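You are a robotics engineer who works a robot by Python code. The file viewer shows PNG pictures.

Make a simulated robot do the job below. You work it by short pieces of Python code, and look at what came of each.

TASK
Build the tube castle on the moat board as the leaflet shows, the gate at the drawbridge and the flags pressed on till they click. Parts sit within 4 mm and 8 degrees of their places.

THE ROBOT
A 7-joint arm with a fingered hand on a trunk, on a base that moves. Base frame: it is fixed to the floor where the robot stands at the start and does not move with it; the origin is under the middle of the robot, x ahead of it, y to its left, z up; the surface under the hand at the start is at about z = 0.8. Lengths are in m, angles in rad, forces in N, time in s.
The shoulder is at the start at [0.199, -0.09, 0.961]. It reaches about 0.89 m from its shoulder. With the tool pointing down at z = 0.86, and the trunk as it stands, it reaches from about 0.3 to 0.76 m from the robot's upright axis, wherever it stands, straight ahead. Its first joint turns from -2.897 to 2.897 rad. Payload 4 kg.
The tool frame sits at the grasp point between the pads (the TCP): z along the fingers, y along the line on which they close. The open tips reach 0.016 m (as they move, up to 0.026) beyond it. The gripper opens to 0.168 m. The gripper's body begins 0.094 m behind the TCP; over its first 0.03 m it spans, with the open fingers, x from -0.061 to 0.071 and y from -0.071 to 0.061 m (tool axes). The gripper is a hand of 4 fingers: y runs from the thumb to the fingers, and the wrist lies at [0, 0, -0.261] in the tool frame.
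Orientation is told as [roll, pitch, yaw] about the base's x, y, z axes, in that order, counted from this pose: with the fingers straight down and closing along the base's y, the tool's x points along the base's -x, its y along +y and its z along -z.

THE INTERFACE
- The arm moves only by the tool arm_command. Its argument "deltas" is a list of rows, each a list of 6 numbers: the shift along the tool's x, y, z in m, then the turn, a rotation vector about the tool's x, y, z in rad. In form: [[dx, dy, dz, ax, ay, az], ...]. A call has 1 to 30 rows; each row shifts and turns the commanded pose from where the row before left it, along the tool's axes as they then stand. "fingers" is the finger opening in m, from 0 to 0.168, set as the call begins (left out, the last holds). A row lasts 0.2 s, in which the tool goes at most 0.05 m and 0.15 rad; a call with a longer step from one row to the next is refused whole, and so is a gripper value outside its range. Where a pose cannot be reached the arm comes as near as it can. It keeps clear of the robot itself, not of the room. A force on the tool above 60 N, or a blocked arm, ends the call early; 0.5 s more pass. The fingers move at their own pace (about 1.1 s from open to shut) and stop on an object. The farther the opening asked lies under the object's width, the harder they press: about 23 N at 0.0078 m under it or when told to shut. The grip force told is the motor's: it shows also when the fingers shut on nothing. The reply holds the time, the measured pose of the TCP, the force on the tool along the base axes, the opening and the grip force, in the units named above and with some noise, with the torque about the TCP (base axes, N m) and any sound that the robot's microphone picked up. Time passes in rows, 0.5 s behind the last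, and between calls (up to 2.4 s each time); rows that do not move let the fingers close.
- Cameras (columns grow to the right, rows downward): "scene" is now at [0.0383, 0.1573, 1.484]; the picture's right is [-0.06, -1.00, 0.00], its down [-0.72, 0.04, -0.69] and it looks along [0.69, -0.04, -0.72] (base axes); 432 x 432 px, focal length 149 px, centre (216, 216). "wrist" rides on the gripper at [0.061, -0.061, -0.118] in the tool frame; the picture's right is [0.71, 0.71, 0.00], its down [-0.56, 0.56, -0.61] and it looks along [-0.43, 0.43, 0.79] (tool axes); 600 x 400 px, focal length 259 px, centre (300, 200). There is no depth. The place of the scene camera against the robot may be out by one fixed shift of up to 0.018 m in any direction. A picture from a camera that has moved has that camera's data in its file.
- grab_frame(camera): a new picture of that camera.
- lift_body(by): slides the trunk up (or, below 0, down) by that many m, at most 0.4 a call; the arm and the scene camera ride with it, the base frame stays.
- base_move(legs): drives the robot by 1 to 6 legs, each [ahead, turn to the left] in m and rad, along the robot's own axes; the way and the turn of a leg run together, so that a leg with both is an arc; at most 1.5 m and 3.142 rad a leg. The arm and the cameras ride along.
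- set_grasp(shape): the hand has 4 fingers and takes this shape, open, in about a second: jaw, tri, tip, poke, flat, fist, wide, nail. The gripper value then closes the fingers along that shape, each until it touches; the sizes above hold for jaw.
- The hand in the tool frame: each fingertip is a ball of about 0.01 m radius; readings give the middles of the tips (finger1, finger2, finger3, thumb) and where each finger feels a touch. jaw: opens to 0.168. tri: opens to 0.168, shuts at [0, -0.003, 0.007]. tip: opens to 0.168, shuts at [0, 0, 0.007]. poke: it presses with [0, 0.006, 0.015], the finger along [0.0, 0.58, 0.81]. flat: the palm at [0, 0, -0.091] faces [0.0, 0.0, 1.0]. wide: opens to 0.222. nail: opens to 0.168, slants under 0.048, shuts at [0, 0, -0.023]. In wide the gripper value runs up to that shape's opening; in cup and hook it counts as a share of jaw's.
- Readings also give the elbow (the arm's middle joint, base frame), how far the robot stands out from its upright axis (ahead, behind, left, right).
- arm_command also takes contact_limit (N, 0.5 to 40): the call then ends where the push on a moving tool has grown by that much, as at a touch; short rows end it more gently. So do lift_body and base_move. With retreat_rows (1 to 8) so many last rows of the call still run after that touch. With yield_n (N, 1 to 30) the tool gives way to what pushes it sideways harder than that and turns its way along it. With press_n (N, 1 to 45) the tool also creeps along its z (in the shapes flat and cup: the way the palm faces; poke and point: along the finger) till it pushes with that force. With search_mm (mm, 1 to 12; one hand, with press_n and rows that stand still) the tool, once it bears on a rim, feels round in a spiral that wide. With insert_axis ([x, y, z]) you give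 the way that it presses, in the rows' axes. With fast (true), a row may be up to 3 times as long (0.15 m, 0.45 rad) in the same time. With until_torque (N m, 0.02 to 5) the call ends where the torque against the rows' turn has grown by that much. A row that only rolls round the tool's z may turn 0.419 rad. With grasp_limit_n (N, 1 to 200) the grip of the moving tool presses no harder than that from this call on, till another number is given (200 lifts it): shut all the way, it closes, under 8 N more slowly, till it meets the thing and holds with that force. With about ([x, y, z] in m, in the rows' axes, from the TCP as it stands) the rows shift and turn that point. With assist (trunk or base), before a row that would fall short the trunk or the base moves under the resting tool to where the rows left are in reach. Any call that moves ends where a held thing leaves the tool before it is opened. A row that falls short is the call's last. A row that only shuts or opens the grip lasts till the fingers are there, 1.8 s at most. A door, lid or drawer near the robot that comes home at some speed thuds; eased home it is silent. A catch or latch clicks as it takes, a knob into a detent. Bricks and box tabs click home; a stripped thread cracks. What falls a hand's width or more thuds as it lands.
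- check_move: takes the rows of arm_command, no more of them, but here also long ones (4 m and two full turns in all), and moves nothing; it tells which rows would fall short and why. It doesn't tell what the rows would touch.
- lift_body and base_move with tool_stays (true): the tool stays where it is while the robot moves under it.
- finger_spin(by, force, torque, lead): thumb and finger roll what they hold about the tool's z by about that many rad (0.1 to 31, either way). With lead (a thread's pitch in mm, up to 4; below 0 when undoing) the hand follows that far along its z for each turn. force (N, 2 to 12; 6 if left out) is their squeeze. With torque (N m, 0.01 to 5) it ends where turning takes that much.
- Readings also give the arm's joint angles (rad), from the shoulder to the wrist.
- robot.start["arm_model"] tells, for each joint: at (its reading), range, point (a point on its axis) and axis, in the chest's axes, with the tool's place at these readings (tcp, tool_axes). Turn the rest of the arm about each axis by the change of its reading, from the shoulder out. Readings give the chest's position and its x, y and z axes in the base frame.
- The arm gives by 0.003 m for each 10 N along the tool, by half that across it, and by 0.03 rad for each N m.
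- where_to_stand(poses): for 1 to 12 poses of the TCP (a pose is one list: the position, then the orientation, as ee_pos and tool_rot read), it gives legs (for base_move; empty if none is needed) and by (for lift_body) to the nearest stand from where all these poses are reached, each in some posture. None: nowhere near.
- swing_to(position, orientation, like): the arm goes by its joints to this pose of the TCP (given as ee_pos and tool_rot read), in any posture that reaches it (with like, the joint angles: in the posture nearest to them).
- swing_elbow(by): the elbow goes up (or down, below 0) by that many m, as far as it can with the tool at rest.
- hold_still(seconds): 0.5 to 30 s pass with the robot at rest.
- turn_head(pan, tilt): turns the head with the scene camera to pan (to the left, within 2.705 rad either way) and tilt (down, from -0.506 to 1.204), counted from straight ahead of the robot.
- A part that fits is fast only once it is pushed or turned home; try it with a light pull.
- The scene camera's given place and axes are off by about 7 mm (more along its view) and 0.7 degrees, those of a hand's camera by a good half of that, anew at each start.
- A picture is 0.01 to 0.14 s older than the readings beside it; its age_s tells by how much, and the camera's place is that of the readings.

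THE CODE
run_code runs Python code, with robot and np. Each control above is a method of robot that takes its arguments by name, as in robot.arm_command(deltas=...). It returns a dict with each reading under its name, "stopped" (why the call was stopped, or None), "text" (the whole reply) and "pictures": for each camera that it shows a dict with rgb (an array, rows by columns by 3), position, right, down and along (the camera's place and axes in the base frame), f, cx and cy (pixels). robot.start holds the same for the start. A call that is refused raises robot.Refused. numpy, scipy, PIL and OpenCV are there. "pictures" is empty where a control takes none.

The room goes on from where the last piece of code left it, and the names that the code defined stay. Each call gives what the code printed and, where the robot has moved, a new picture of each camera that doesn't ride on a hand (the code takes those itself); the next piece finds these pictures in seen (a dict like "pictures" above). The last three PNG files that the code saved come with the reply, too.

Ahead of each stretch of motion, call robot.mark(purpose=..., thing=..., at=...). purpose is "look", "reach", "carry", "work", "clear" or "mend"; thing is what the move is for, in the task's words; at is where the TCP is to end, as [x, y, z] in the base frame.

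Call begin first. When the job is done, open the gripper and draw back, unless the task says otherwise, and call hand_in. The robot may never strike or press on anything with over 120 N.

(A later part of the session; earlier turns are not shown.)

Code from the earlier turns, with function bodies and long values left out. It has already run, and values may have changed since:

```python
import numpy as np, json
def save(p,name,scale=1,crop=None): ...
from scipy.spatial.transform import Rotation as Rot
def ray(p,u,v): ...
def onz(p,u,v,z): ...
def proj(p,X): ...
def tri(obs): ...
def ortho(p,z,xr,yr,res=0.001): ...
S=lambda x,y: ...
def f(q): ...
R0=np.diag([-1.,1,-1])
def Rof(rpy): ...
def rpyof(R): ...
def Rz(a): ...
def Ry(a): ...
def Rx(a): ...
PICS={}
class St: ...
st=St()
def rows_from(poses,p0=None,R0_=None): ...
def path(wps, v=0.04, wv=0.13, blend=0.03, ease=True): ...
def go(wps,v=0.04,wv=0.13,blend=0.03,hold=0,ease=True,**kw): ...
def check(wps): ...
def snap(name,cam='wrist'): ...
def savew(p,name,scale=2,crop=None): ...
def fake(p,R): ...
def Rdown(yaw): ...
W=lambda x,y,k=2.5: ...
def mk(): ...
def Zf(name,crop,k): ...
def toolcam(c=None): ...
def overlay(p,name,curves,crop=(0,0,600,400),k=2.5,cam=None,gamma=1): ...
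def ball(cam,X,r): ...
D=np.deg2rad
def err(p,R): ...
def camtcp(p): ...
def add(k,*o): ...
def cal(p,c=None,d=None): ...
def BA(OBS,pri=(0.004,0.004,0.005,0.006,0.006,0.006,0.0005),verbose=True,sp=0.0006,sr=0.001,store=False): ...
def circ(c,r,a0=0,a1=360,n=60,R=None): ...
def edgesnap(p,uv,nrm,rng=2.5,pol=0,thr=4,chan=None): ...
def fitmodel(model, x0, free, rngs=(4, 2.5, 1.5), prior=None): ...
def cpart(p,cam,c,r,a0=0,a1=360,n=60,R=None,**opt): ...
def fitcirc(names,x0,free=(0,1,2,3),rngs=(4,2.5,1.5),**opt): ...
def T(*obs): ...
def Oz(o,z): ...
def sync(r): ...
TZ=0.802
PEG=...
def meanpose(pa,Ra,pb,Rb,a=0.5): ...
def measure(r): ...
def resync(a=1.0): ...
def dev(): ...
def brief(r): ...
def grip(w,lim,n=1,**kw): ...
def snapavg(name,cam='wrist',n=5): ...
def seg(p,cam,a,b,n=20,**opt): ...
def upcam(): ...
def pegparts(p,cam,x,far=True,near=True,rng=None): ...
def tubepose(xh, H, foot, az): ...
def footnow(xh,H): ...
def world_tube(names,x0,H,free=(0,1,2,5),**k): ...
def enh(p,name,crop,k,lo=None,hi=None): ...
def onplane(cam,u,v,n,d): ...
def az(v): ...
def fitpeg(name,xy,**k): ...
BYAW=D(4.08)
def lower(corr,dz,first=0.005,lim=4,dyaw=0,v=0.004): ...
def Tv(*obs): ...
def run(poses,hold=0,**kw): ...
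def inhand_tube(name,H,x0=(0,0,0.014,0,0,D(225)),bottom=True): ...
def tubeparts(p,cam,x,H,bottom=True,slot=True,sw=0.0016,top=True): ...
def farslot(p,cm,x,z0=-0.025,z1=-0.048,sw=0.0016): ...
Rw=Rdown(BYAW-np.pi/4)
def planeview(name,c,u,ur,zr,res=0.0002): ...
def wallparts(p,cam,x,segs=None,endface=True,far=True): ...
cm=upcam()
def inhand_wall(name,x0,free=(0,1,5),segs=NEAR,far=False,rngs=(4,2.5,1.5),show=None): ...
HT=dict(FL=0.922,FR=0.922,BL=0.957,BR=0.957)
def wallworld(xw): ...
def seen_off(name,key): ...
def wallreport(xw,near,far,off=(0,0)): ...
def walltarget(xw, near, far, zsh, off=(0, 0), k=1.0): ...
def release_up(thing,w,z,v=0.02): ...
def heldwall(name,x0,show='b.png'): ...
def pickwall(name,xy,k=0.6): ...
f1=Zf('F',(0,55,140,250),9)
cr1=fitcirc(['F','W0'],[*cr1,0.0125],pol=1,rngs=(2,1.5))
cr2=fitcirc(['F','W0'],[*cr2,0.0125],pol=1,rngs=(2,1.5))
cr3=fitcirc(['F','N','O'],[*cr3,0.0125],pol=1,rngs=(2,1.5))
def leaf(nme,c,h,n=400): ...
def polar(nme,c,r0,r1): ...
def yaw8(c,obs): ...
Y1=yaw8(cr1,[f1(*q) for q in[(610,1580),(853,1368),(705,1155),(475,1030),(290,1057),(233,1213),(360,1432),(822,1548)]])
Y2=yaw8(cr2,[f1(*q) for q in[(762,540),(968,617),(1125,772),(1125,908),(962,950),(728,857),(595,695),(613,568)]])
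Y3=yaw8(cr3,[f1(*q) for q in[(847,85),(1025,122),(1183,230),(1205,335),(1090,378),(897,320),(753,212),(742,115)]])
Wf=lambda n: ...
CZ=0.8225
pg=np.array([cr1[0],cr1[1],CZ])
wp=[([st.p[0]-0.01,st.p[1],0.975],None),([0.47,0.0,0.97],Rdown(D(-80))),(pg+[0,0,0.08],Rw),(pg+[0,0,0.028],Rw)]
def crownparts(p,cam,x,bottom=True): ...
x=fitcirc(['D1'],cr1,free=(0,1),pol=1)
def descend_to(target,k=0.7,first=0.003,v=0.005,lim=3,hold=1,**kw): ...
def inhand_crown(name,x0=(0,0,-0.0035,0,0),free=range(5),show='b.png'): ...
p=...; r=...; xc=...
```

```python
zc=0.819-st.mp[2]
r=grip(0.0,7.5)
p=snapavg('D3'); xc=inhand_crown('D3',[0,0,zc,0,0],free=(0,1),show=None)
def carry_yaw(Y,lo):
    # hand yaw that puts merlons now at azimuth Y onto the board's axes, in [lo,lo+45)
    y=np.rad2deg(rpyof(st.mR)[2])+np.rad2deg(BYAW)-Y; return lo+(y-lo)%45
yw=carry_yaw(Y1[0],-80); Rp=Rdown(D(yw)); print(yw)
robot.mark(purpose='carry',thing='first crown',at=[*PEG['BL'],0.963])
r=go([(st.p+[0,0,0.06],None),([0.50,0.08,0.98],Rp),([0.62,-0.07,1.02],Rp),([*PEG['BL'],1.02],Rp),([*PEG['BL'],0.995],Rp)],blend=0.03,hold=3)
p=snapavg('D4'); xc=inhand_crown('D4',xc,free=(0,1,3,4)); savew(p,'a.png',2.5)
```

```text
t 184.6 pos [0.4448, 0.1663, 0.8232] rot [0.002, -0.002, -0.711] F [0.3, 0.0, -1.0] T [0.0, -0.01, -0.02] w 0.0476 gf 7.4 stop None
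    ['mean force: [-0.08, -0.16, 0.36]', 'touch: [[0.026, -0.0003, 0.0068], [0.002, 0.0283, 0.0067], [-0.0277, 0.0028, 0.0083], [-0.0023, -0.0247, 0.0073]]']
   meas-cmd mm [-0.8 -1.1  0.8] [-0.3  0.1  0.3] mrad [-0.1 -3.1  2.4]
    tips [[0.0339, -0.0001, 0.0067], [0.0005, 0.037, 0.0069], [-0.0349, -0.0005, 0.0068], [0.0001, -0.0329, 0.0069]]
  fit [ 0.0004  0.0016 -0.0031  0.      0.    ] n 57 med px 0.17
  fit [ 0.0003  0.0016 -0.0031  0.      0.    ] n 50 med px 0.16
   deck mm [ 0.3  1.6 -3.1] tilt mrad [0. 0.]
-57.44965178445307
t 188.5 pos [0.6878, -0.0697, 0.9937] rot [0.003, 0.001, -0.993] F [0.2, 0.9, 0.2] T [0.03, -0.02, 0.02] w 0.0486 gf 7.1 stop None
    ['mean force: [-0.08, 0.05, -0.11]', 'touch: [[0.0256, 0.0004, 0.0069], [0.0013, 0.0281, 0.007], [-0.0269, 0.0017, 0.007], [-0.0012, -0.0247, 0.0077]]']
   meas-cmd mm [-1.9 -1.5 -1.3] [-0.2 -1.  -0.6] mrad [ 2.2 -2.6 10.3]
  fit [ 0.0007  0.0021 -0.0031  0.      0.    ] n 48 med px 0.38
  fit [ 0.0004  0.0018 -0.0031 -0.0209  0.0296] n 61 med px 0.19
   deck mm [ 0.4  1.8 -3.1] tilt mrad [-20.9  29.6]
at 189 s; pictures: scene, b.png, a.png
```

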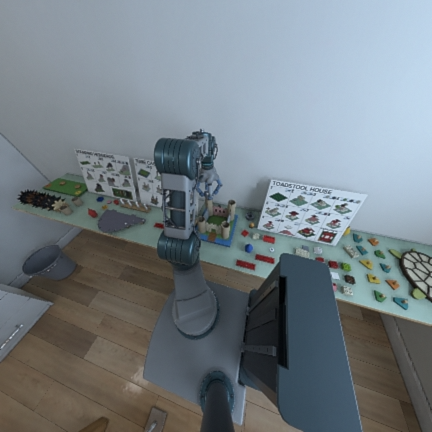

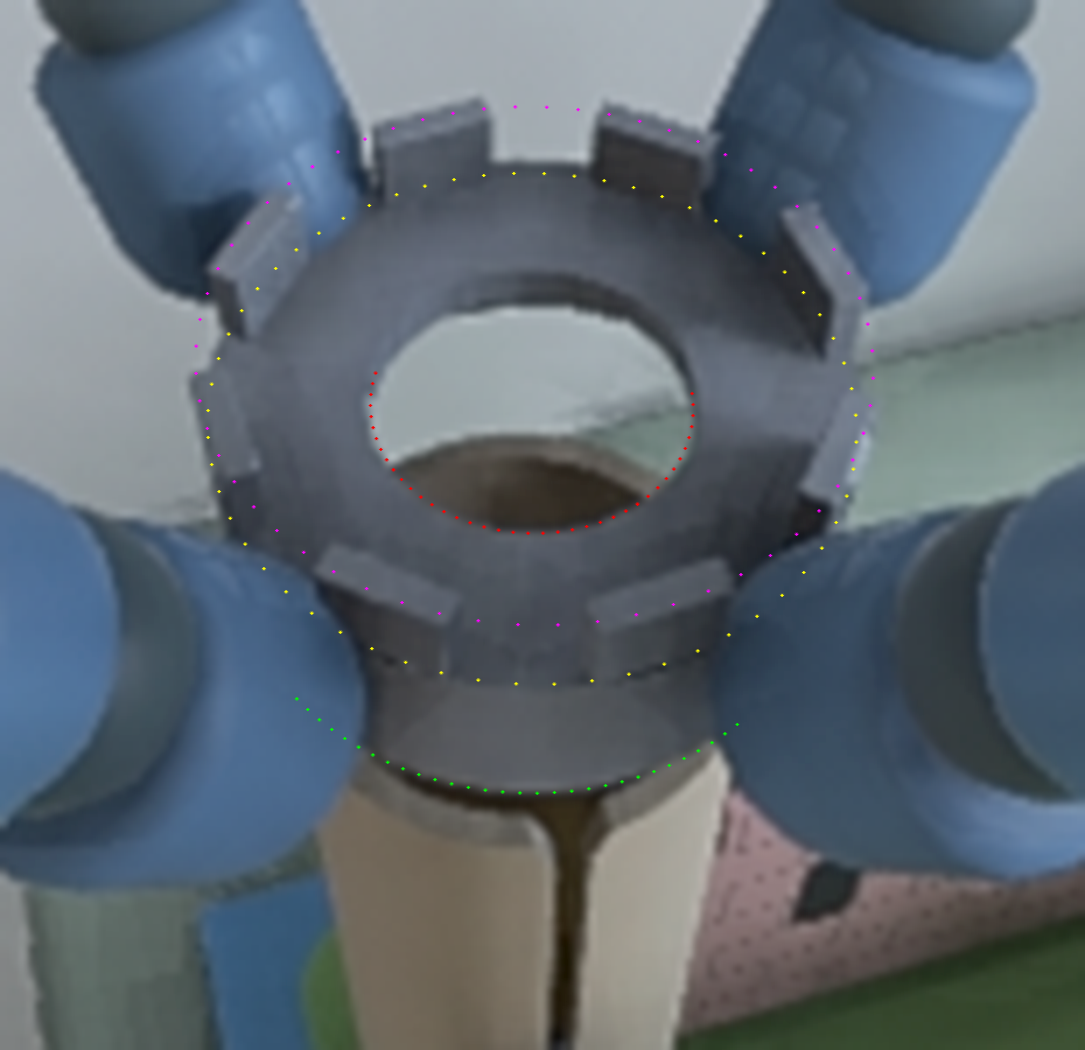

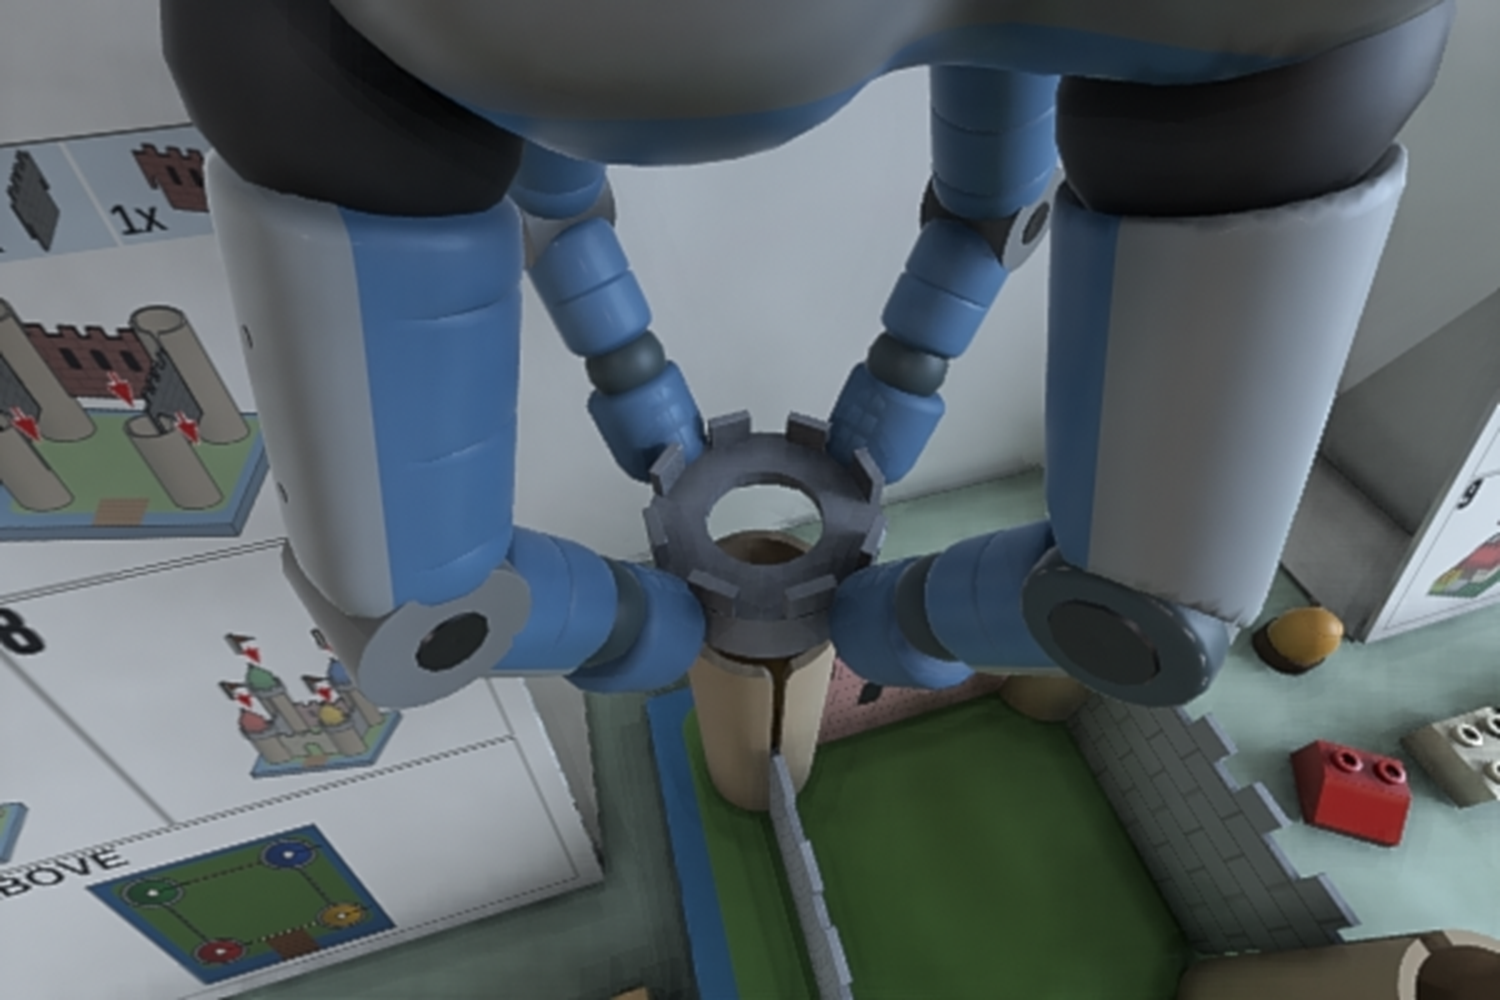

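```python
measure(st.r); p=snapavg('D5',n=8)
print(st.mp, rpyof(st.mR))
cm=upcam()
xc2=inhand_crown('D5',(0.0004,0.0018,-0.0035,0,0),free=(0,1))
overlay(p,'a.png',[circ([*PEG['BL'],HT['BL']],0.022),circ([*PEG['BL'],HT['BL']],0.0191)],crop=(200,90,390,290),k=6,gamma=0.8)
savew(p,'c.png',2.5)
```

```text
[ 0.6887 -0.0695  0.9941] [ 0.0034  0.0004 -0.9923]
  fit [ 0.0008  0.0022 -0.0035  0.      0.    ] n 49 med px 0.49
  fit [ 0.0006  0.0018 -0.0035  0.      0.    ] n 62 med px 0.42
   deck mm [ 0.6  1.8 -3.5] tilt mrad [0. 0.]
at 189 s; pictures: b.png, a.png, c.png
```

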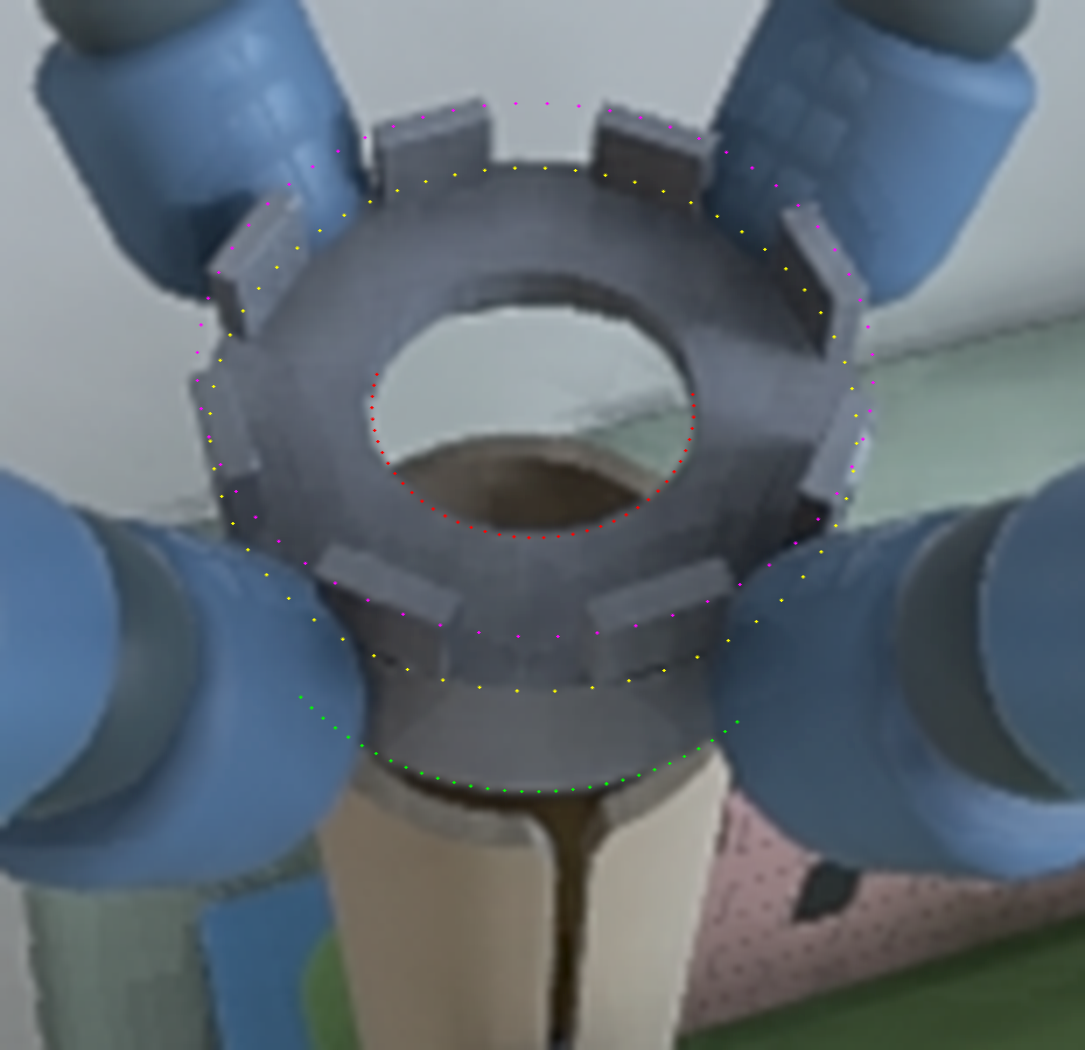

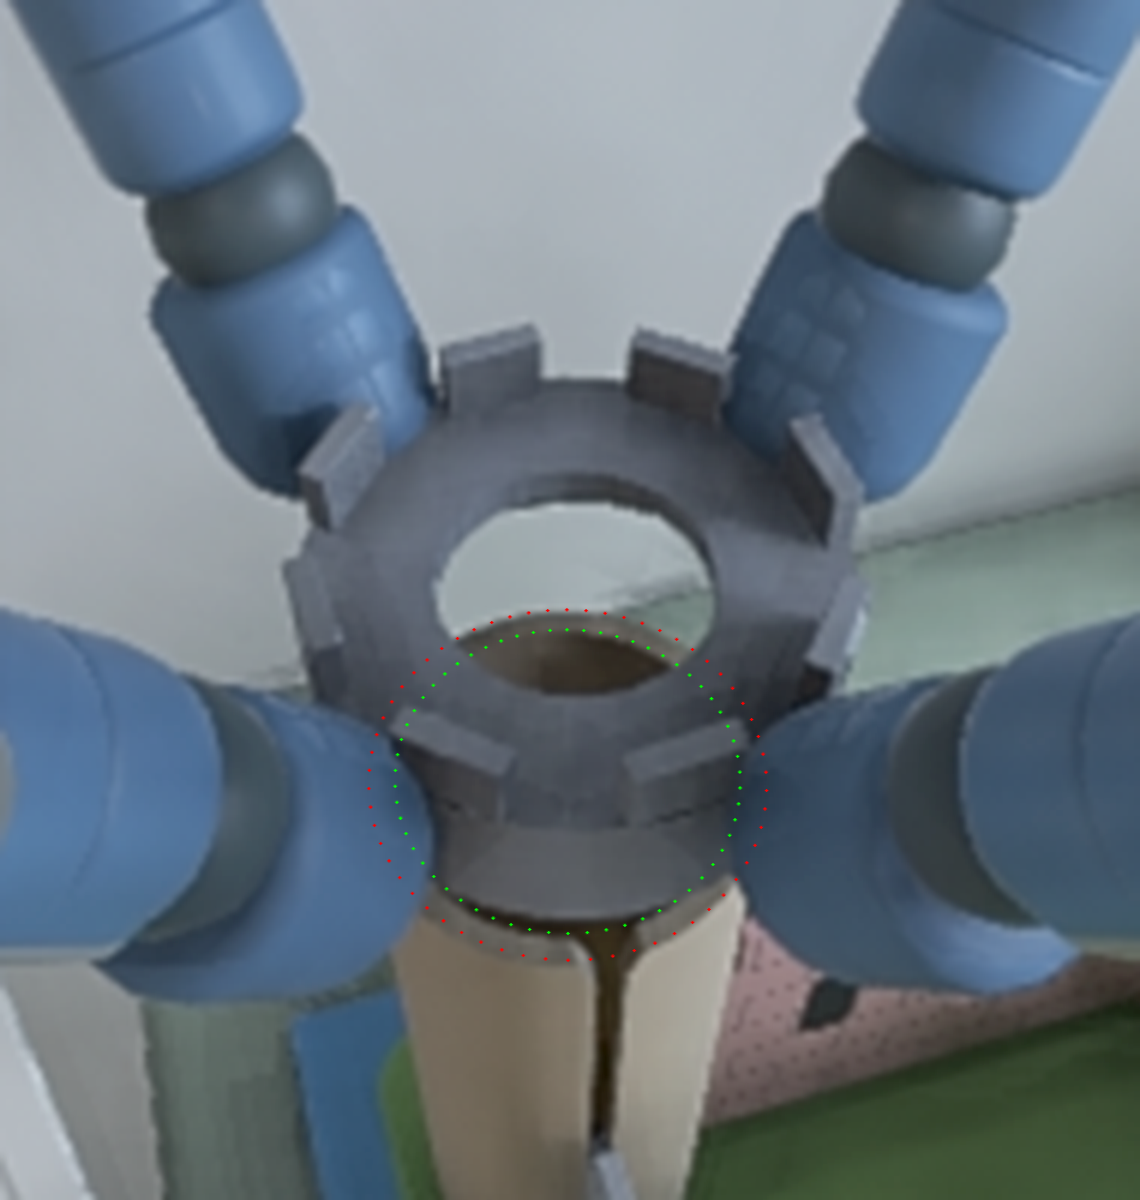

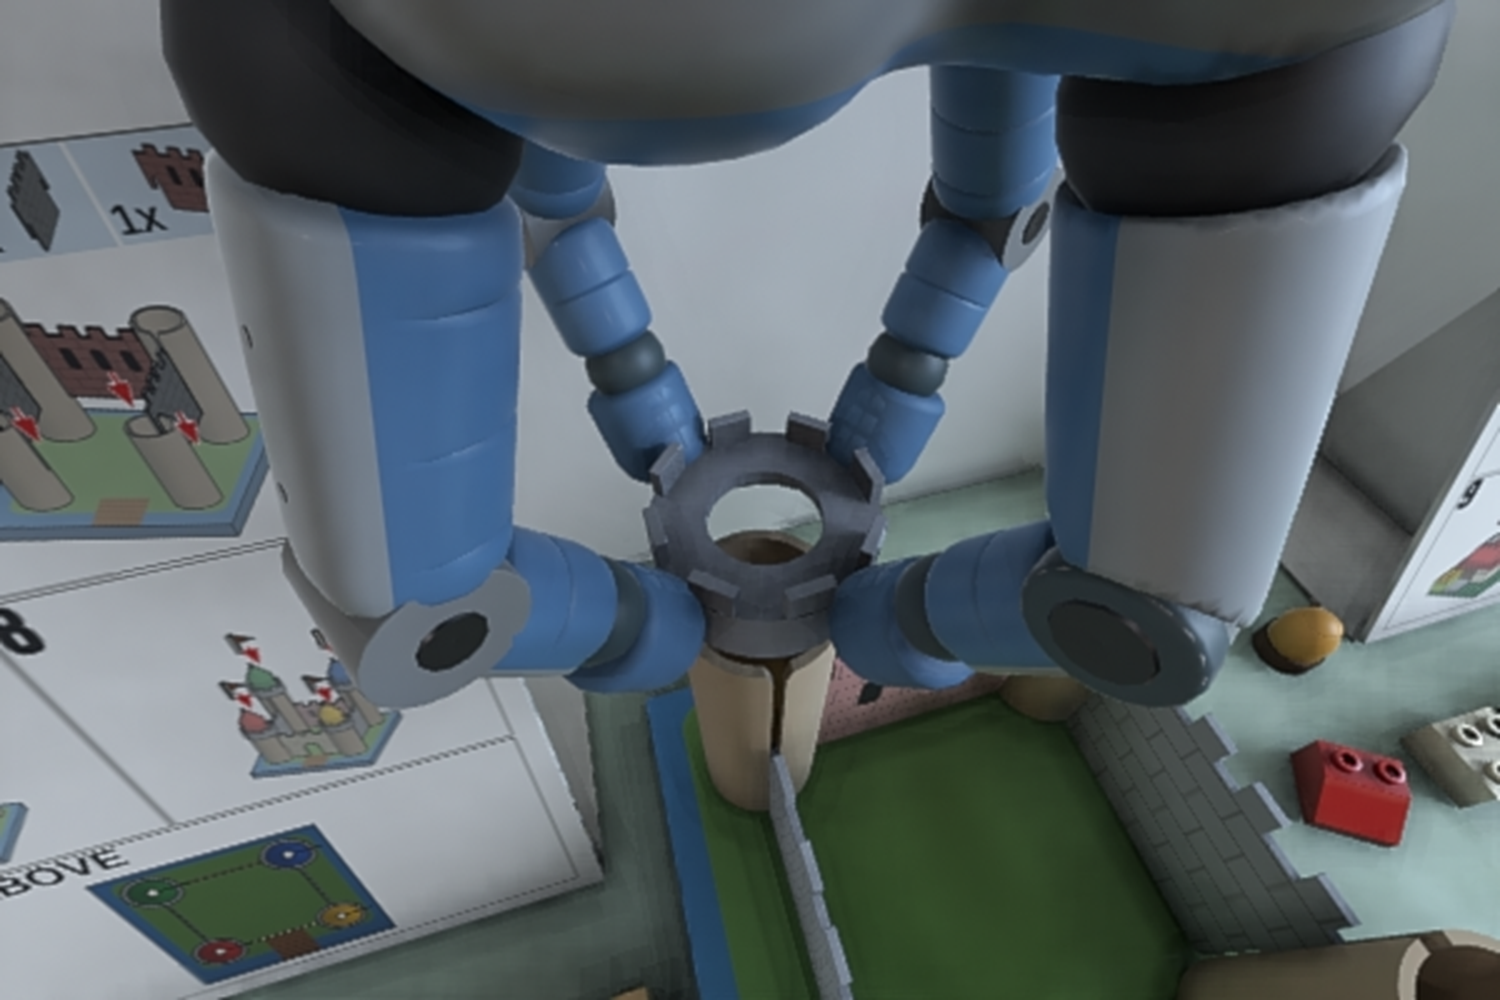

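```python
off=st.mR@R0@xc2[:3]; print('crown world',st.mp+off,'off',off)
tgt=np.r_[PEG['BL']-off[:2],0.959]
print(tgt-st.mp)
robot.mark(purpose='carry',thing='first crown',at=[float(tgt[0]),float(tgt[1]),0.963])
r=descend_to(tgt,k=0.9,first=0.005,v=0.005,lim=3)
print(r['text'])
p=snapavg('D6'); overlay(p,'a.png',[circ([*PEG['BL'],HT['BL']+0.003],0.013),circ([*PEG['BL'],HT['BL']-0.014],0.026)],crop=(200,90,390,290),k=6,gamma=0.8)
```

```text
crown world [ 0.6905 -0.0689  0.9906] off [ 0.0019  0.0005 -0.0035]
[-0.0008  0.0007 -0.0351]
t 190.2 pos [0.6894, -0.0674, 0.9765] rot [0.003, 0.001, -0.993] F [-0.8, -0.6, 0.6] T [0.0, 0.03, -0.01] w 0.049 gf 7.3 stop stopped in row 6: the force on the tool changed by as much as was asked; the commanded pose now lies on the row's line, as far along as the tool got
    ['touch: [[0.0253, 0.0001, 0.0056], [0.0006, 0.0287, 0.0061], [-0.0269, 0.0016, 0.0069], [-0.0014, -0.0249, 0.0074]]', "stopped in row 6: the force on the tool changed by as much as was asked; the commanded pose now lies on the row's line, as far along as the tool got"]
   meas-cmd mm [ 0.6  0.2 -0.2] [ 0.2 -1.   0.2] mrad [ 3.3 -2.7  8.9]
t: 190.2
ee_pos: [0.6894, -0.0674, 0.9765]
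tool_rot: [0.003, 0.001, -0.993]
wrist_force: [-0.8, -0.6, 0.6]
ft_torque: [0.0, 0.03, -0.01]
gripper_width: 0.049
gripper_force: 7.3
shape: jaw
fingertips: [[0.0332, 0.0, 0.0061], [-0.0001, 0.0353, 0.0058], [-0.0348, -0.0005, 0.0063], [-0.0002, -0.0305, 0.0063]]
touch: [[0.0253, 0.0001, 0.0056], [0.0006, 0.0287, 0.0061], [-0.0269, 0.0016, 0.0069], [-0.0014, -0.0249, 0.0074]]
joint angles: [0.969, 0.513, 0.34, 1.698, -0.007, 1.101, -0.419]
elbow: [0.4206, -0.1089, 1.3343]
joints allow a turn about the tool's z of: [3.491, -2.793]
trunk travel left (down, up): [-0.583, 0.007]
robot x, y, heading: [0.1766, -0.2929, 1.629]
stands out: [0.266, 0.256, 0.267, 0.606]
chest position: [0.1731, -0.2921, 1.0984]
chest axes: [[-0.063, 0.998, 0.0], [-0.998, -0.063, 0.0001], [0.0001, 0.0, 1.0]]
head pan, tilt: [-1.299, 0.85]
stopped in row 6: the force on the tool changed by as much as was asked; the commanded pose now lies on the row's line, as far along as the tool got
at 190 s; pictures: scene, a.png
```

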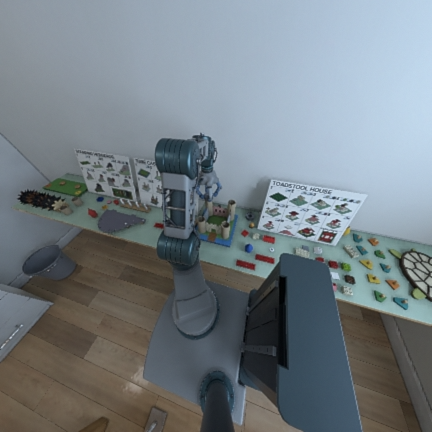

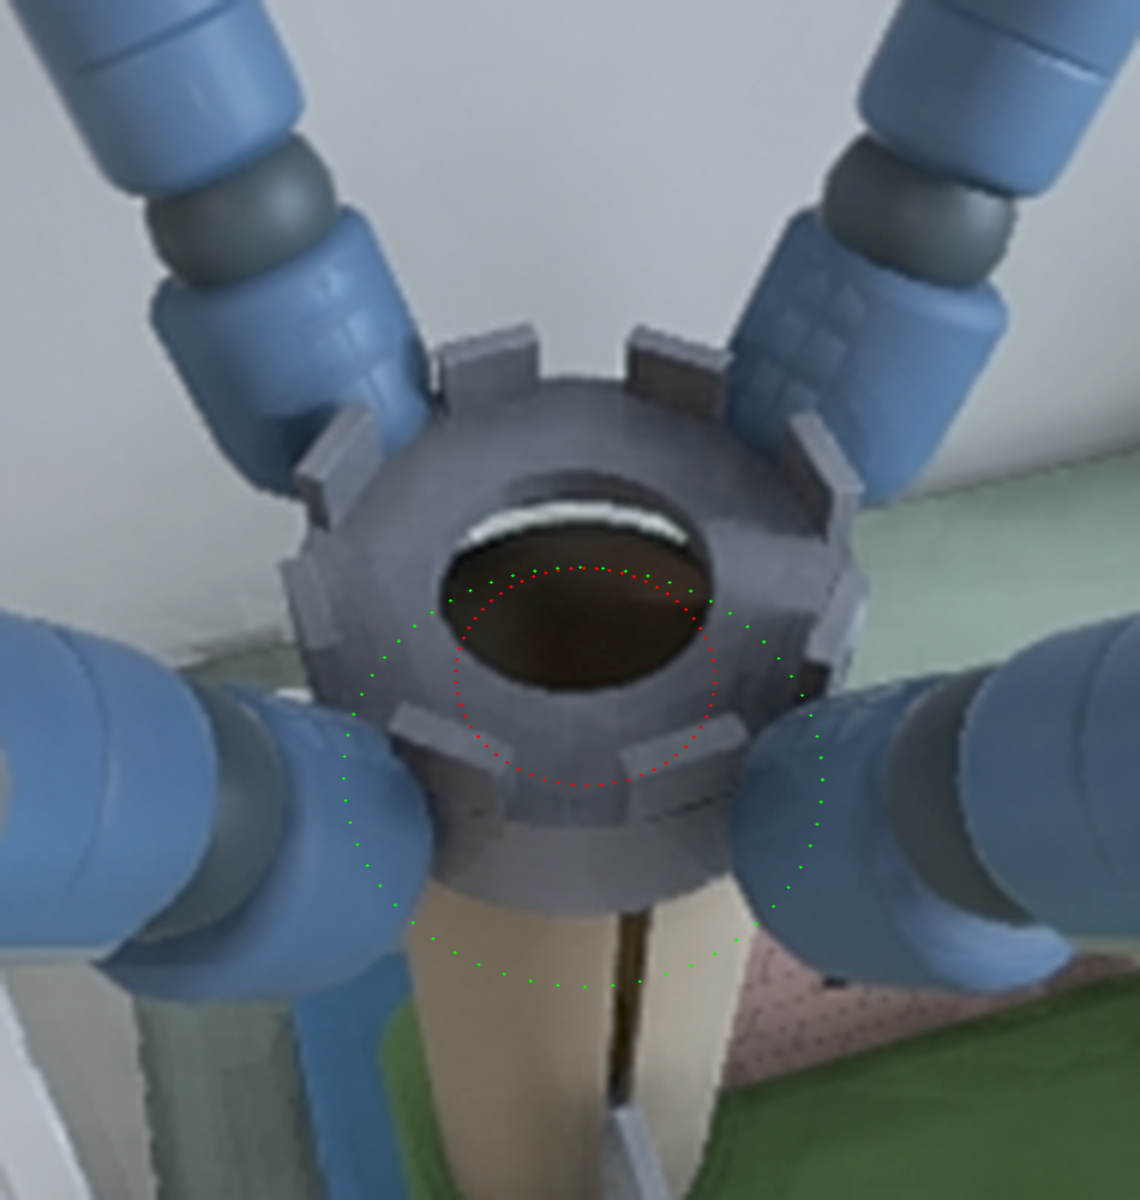

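```python
print(st.mp, tgt-st.mp)
r=go([(st.p+[-0.0018,-0.0009,0.0003],None),(st.p+[-0.0018,-0.0009,-0.017],None)],v=0.004,blend=0,ease=False,contact_limit=4)
p=snapavg('D7'); overlay(p,'a.png',[circ([*PEG['BL'],HT['BL']+0.003],0.013),circ([*PEG['BL'],HT['BL']-0.014],0.026)],crop=(200,90,390,290),k=6,gamma=0.8)
```

```text
[ 0.6892 -0.068   0.9767] [-0.0014 -0.0008 -0.0177]
t 191.5 pos [0.6864, -0.0715, 0.9738] rot [0.003, 0.001, -0.993] F [-0.2, -0.4, -0.3] T [0.02, -0.02, 0.01] w 0.0496 gf 8.0 stop stopped in row 3: the force on the tool changed by as much as was asked; the commanded pose now lies on the row's line, as far along as the tool got
    ['touch: [[0.0255, 0.0, 0.0071], [0.0011, 0.0284, 0.0065], [-0.0271, 0.0007, 0.0072], [-0.0006, -0.0244, 0.0067]]', "stopped in row 3: the force on the tool changed by as much as was asked; the commanded pose now lies on the row's line, as far along as the tool got"]
   meas-cmd mm [-0.6 -3.  -0.2] [ 0.6 -0.   0.2] mrad [ 2.5 -3.3  9.6]
at 192 s; pictures: scene, a.png
```

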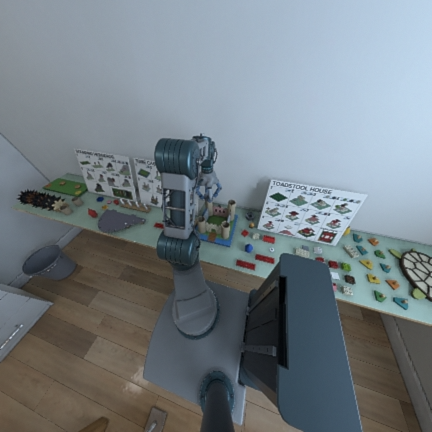

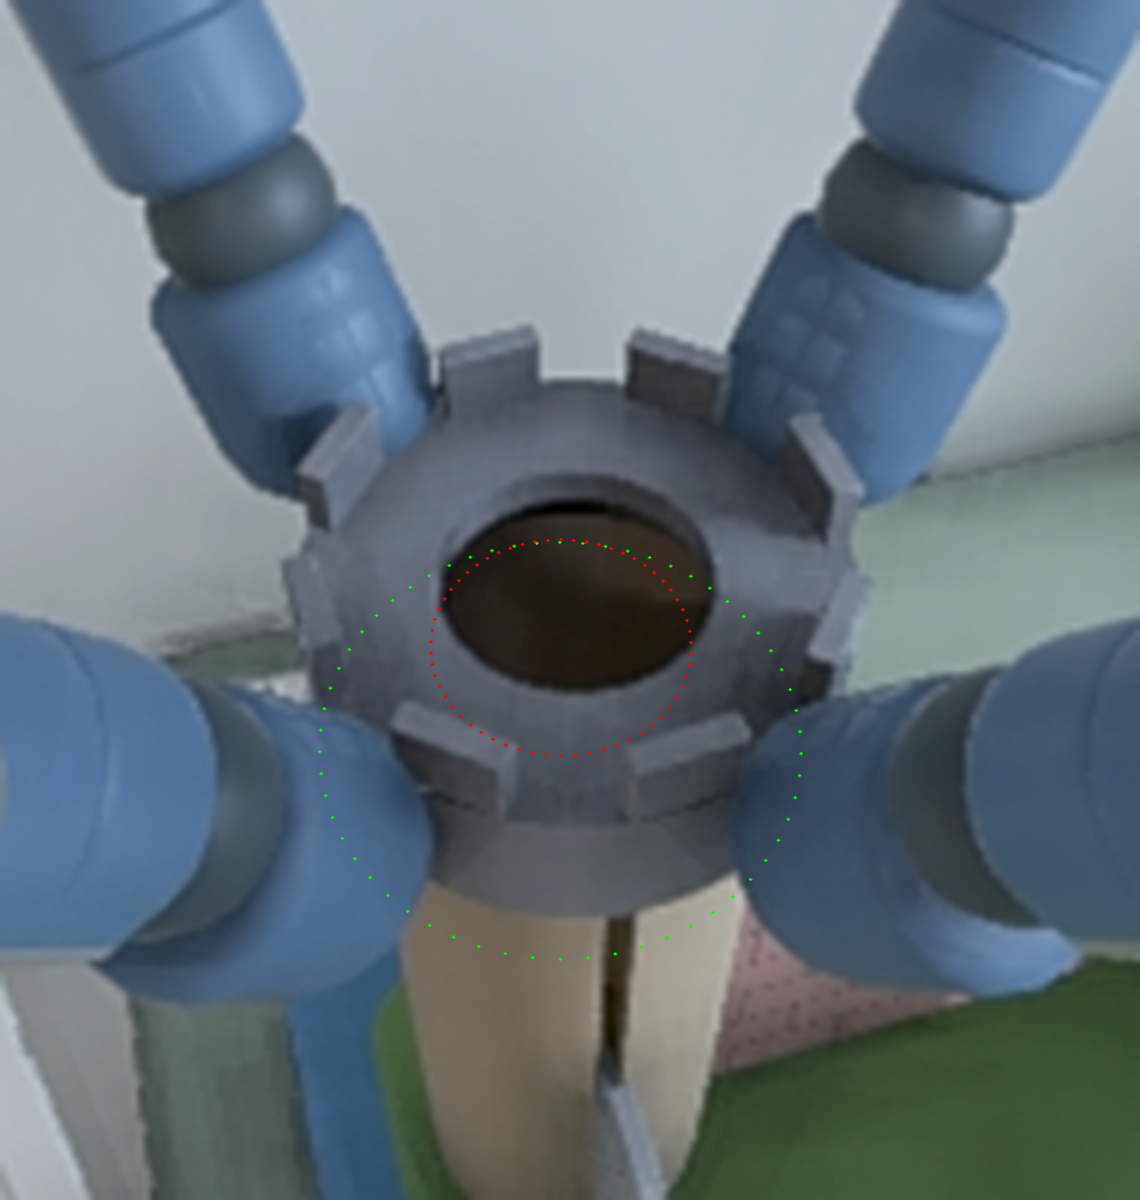

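```python
robot.mark(purpose='work',thing='first crown',at=[0.688,-0.069,0.963])
r=run([],hold=7,press_n=5)
print(r['text'])
p=snapavg('D8'); overlay(p,'a.png',[circ([*PEG['BL'],HT['BL']+0.003],0.013),circ([*PEG['BL'],HT['BL']-0.014],0.026)],crop=(200,90,390,290),k=6,gamma=0.8)
```

```text
t 193.4 pos [0.6874, -0.069, 0.9634] rot [0.005, 0.001, -0.993] F [0.9, 0.5, 2.7] T [-0.06, 0.0, 0.01] w 0.049 gf 7.7 stop None
    ['mean force: [0.21, -0.21, 0.51]', 'touch: [[0.0261, 0.0003, 0.0068], [0.0008, 0.0289, 0.0064], [-0.0276, 0.0012, 0.0074], [-0.0006, -0.0242, 0.0066]]']
   meas-cmd mm [ 0.4 -0.5 -0.3] [0.5 0.1 0.3] mrad [ 4.4 -4.2  9.4]
t: 193.4
ee_pos: [0.6874, -0.069, 0.9634]
tool_rot: [0.005, 0.001, -0.993]
wrist_force: [0.9, 0.5, 2.7]
mean force: [0.21, -0.21, 0.51]
ft_torque: [-0.06, 0.0, 0.01]
gripper_width: 0.049
gripper_force: 7.7
shape: jaw
fingertips: [[0.0332, 0.0, 0.0061], [-0.0001, 0.0353, 0.0058], [-0.0348, -0.0005, 0.0063], [0.0001, -0.0321, 0.0063]]
touch: [[0.0261, 0.0003, 0.0068], [0.0008, 0.0289, 0.0064], [-0.0276, 0.0012, 0.0074], [-0.0006, -0.0242, 0.0066]]
joint angles: [0.963, 0.52, 0.353, 1.728, -0.007, 1.058, -0.422]
elbow: [0.4232, -0.1121, 1.3351]
joints allow a turn about the tool's z of: [3.491, -2.793]
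trunk travel left (down, up): [-0.583, 0.007]
robot x, y, heading: [0.1766, -0.2929, 1.629]
stands out: [0.265, 0.256, 0.267, 0.604]
chest position: [0.1731, -0.2921, 1.0985]
chest axes: [[-0.063, 0.998, 0.0], [-0.998, -0.063, 0.0], [0.0, 0.0, 1.0]]
head pan, tilt: [-1.299, 0.85]
at 193 s; pictures: scene, a.png
```

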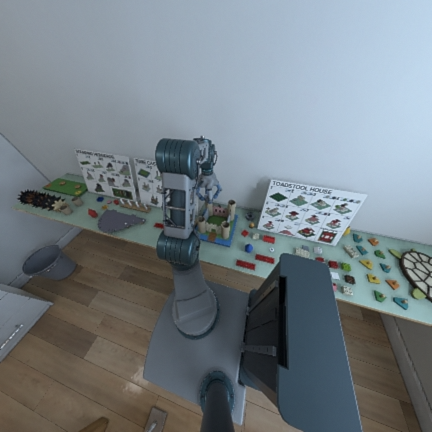

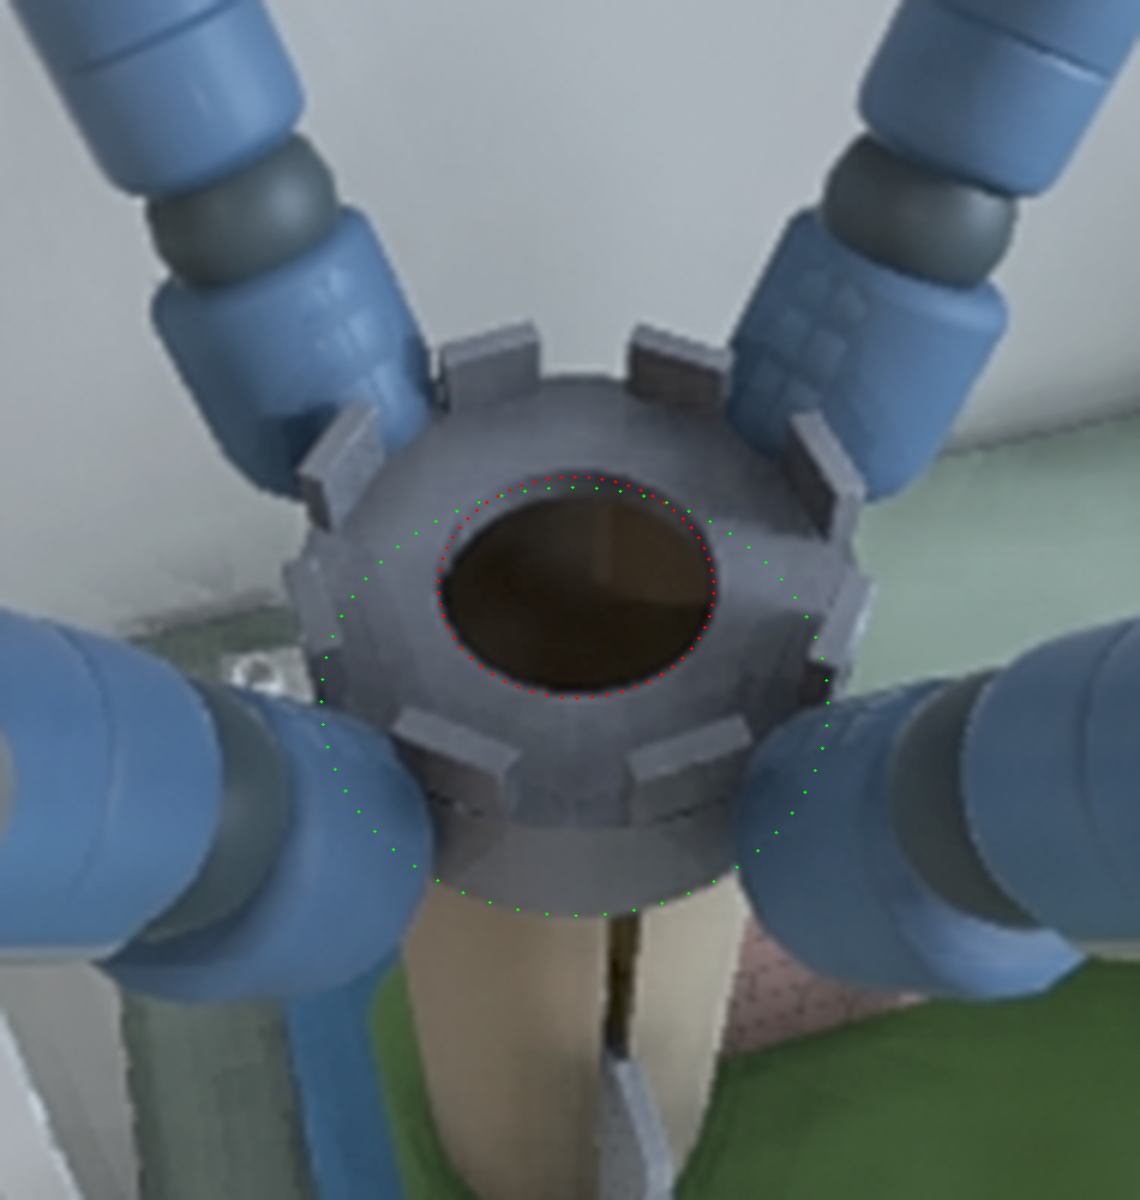

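```python
robot.mark(purpose='clear',thing='first crown',at=[0.687,-0.069,1.0])
r=grip(0.062,7.5,n=1)
p=snapavg('D9'); overlay(p,'a.png',[circ([*PEG['BL'],HT['BL']+0.003],0.013),circ([*PEG['BL'],HT['BL']-0.014],0.026)],crop=(200,90,390,290),k=6,gamma=0.8)
print(cr2,cr3,Y2,Y3,CZ)
check([(st.p+[0,0,0.04],None),([cr3[0],cr3[1],0.99],Rw),([cr3[0],cr3[1],CZ],Rw)])
```

```text
t 194.7 pos [0.687, -0.069, 0.9628] rot [0.003, 0.001, -0.993] F [-0.1, 0.1, -0.5] T [-0.02, -0.01, -0.02] w 0.0633 gf 0.0 stop None
    ['mean force: [-0.06, 0.09, 1.01]']
   meas-cmd mm [ 0.  -0.5 -0.9] [ 0.4 -0.8 -1.2] mrad [ 1.9 -2.4 10.1]
    tips [[0.0402, -0.0001, 0.0066], [-0.0003, 0.0404, 0.0064], [-0.0414, 0.0001, 0.0065], [0.0, -0.0409, 0.0069]]
[0.4266 0.0829 0.8192 0.0131] [ 0.4238 -0.0098  0.819   0.0129] (np.float64(25.715857892307657), np.float64(0.9955742100391207)) (np.float64(33.44033782078855), np.float64(0.9663971521721265)) 0.8225
every row is in reach
fingertips at the last pose, as now bent (base frame): [[0.393, 0.014, 0.814], [0.45, 0.018, 0.815], [0.455, -0.039, 0.815], [0.397, -0.043, 0.814]]
at 195 s; pictures: scene, a.png
```

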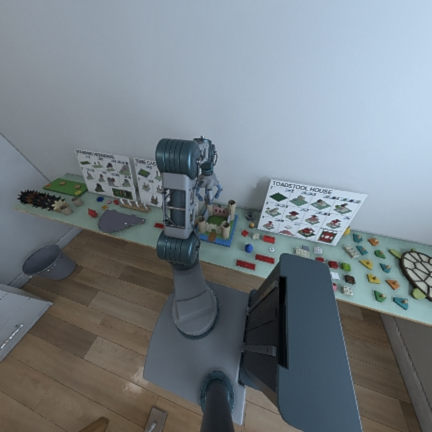

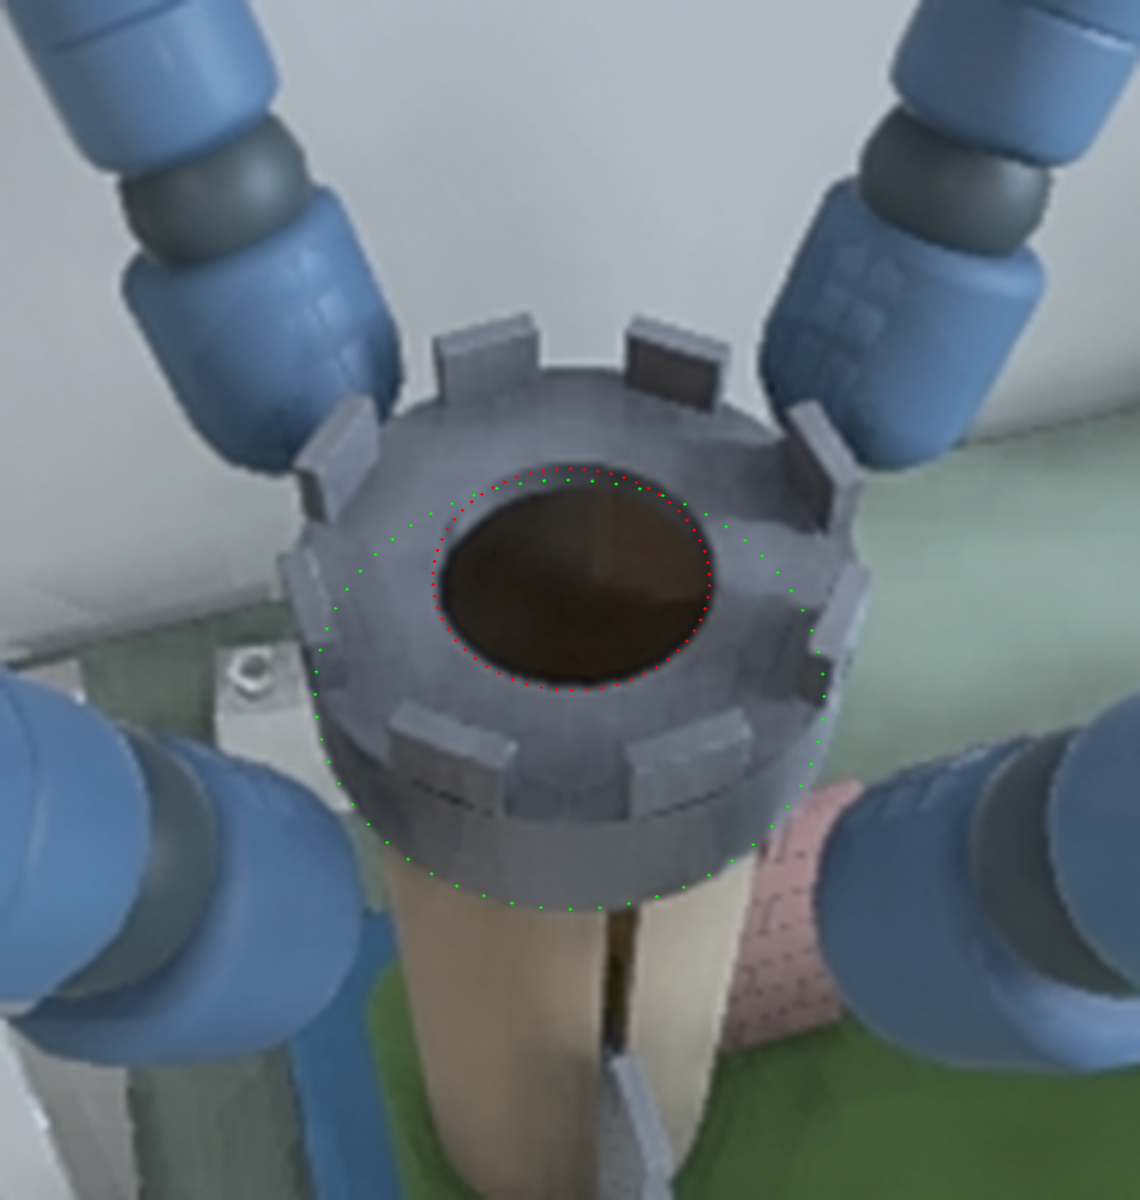

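```python
robot.mark(purpose='reach',thing='second crown',at=[float(cr3[0]),float(cr3[1]),CZ])
resync(0.5)
a=st.p.copy()
r=go([(a+[0,0,0.04],None),([0.62,-0.06,1.005],None),([cr3[0]+0.03,cr3[1]-0.005,0.96],Rw),([cr3[0],cr3[1],0.90],Rw),([cr3[0],cr3[1],0.862],Rw)],v=0.04,blend=0.03,hold=2)
p=snapavg('E1'); savew(p,'c.png',2.5)
x=fitcirc(['E1'],cr3,free=(0,1),rngs=(6,3,1.5)); print(x-cr3, st.mp)
overlay(p,'a.png',[circ(x[:3],0.013),circ(x[:3],0.026)],crop=(200,130,390,330),k=6,gamma=0.8)
```

```text
t 197.5 pos [0.4244, -0.0083, 0.8597] rot [-0.003, 0.003, -0.716] F [-0.2, -0.4, 0.9] T [-0.03, -0.03, -0.01] w 0.0622 gf 0.1 stop None
    ['mean force: [0.23, 0.18, -0.71]']
   meas-cmd mm [ 0.6  1.5 -2.3] [ 0.8  0.9 -2.3] mrad [ 0.7  3.1 -0.1]
  fit [ 0.424  -0.0086  0.819   0.0129] n 57 med px 0.3
[0.0001 0.0012 0.     0.    ] [ 0.4245 -0.0086  0.8597]
at 197 s; pictures: scene, c.png, a.png
```

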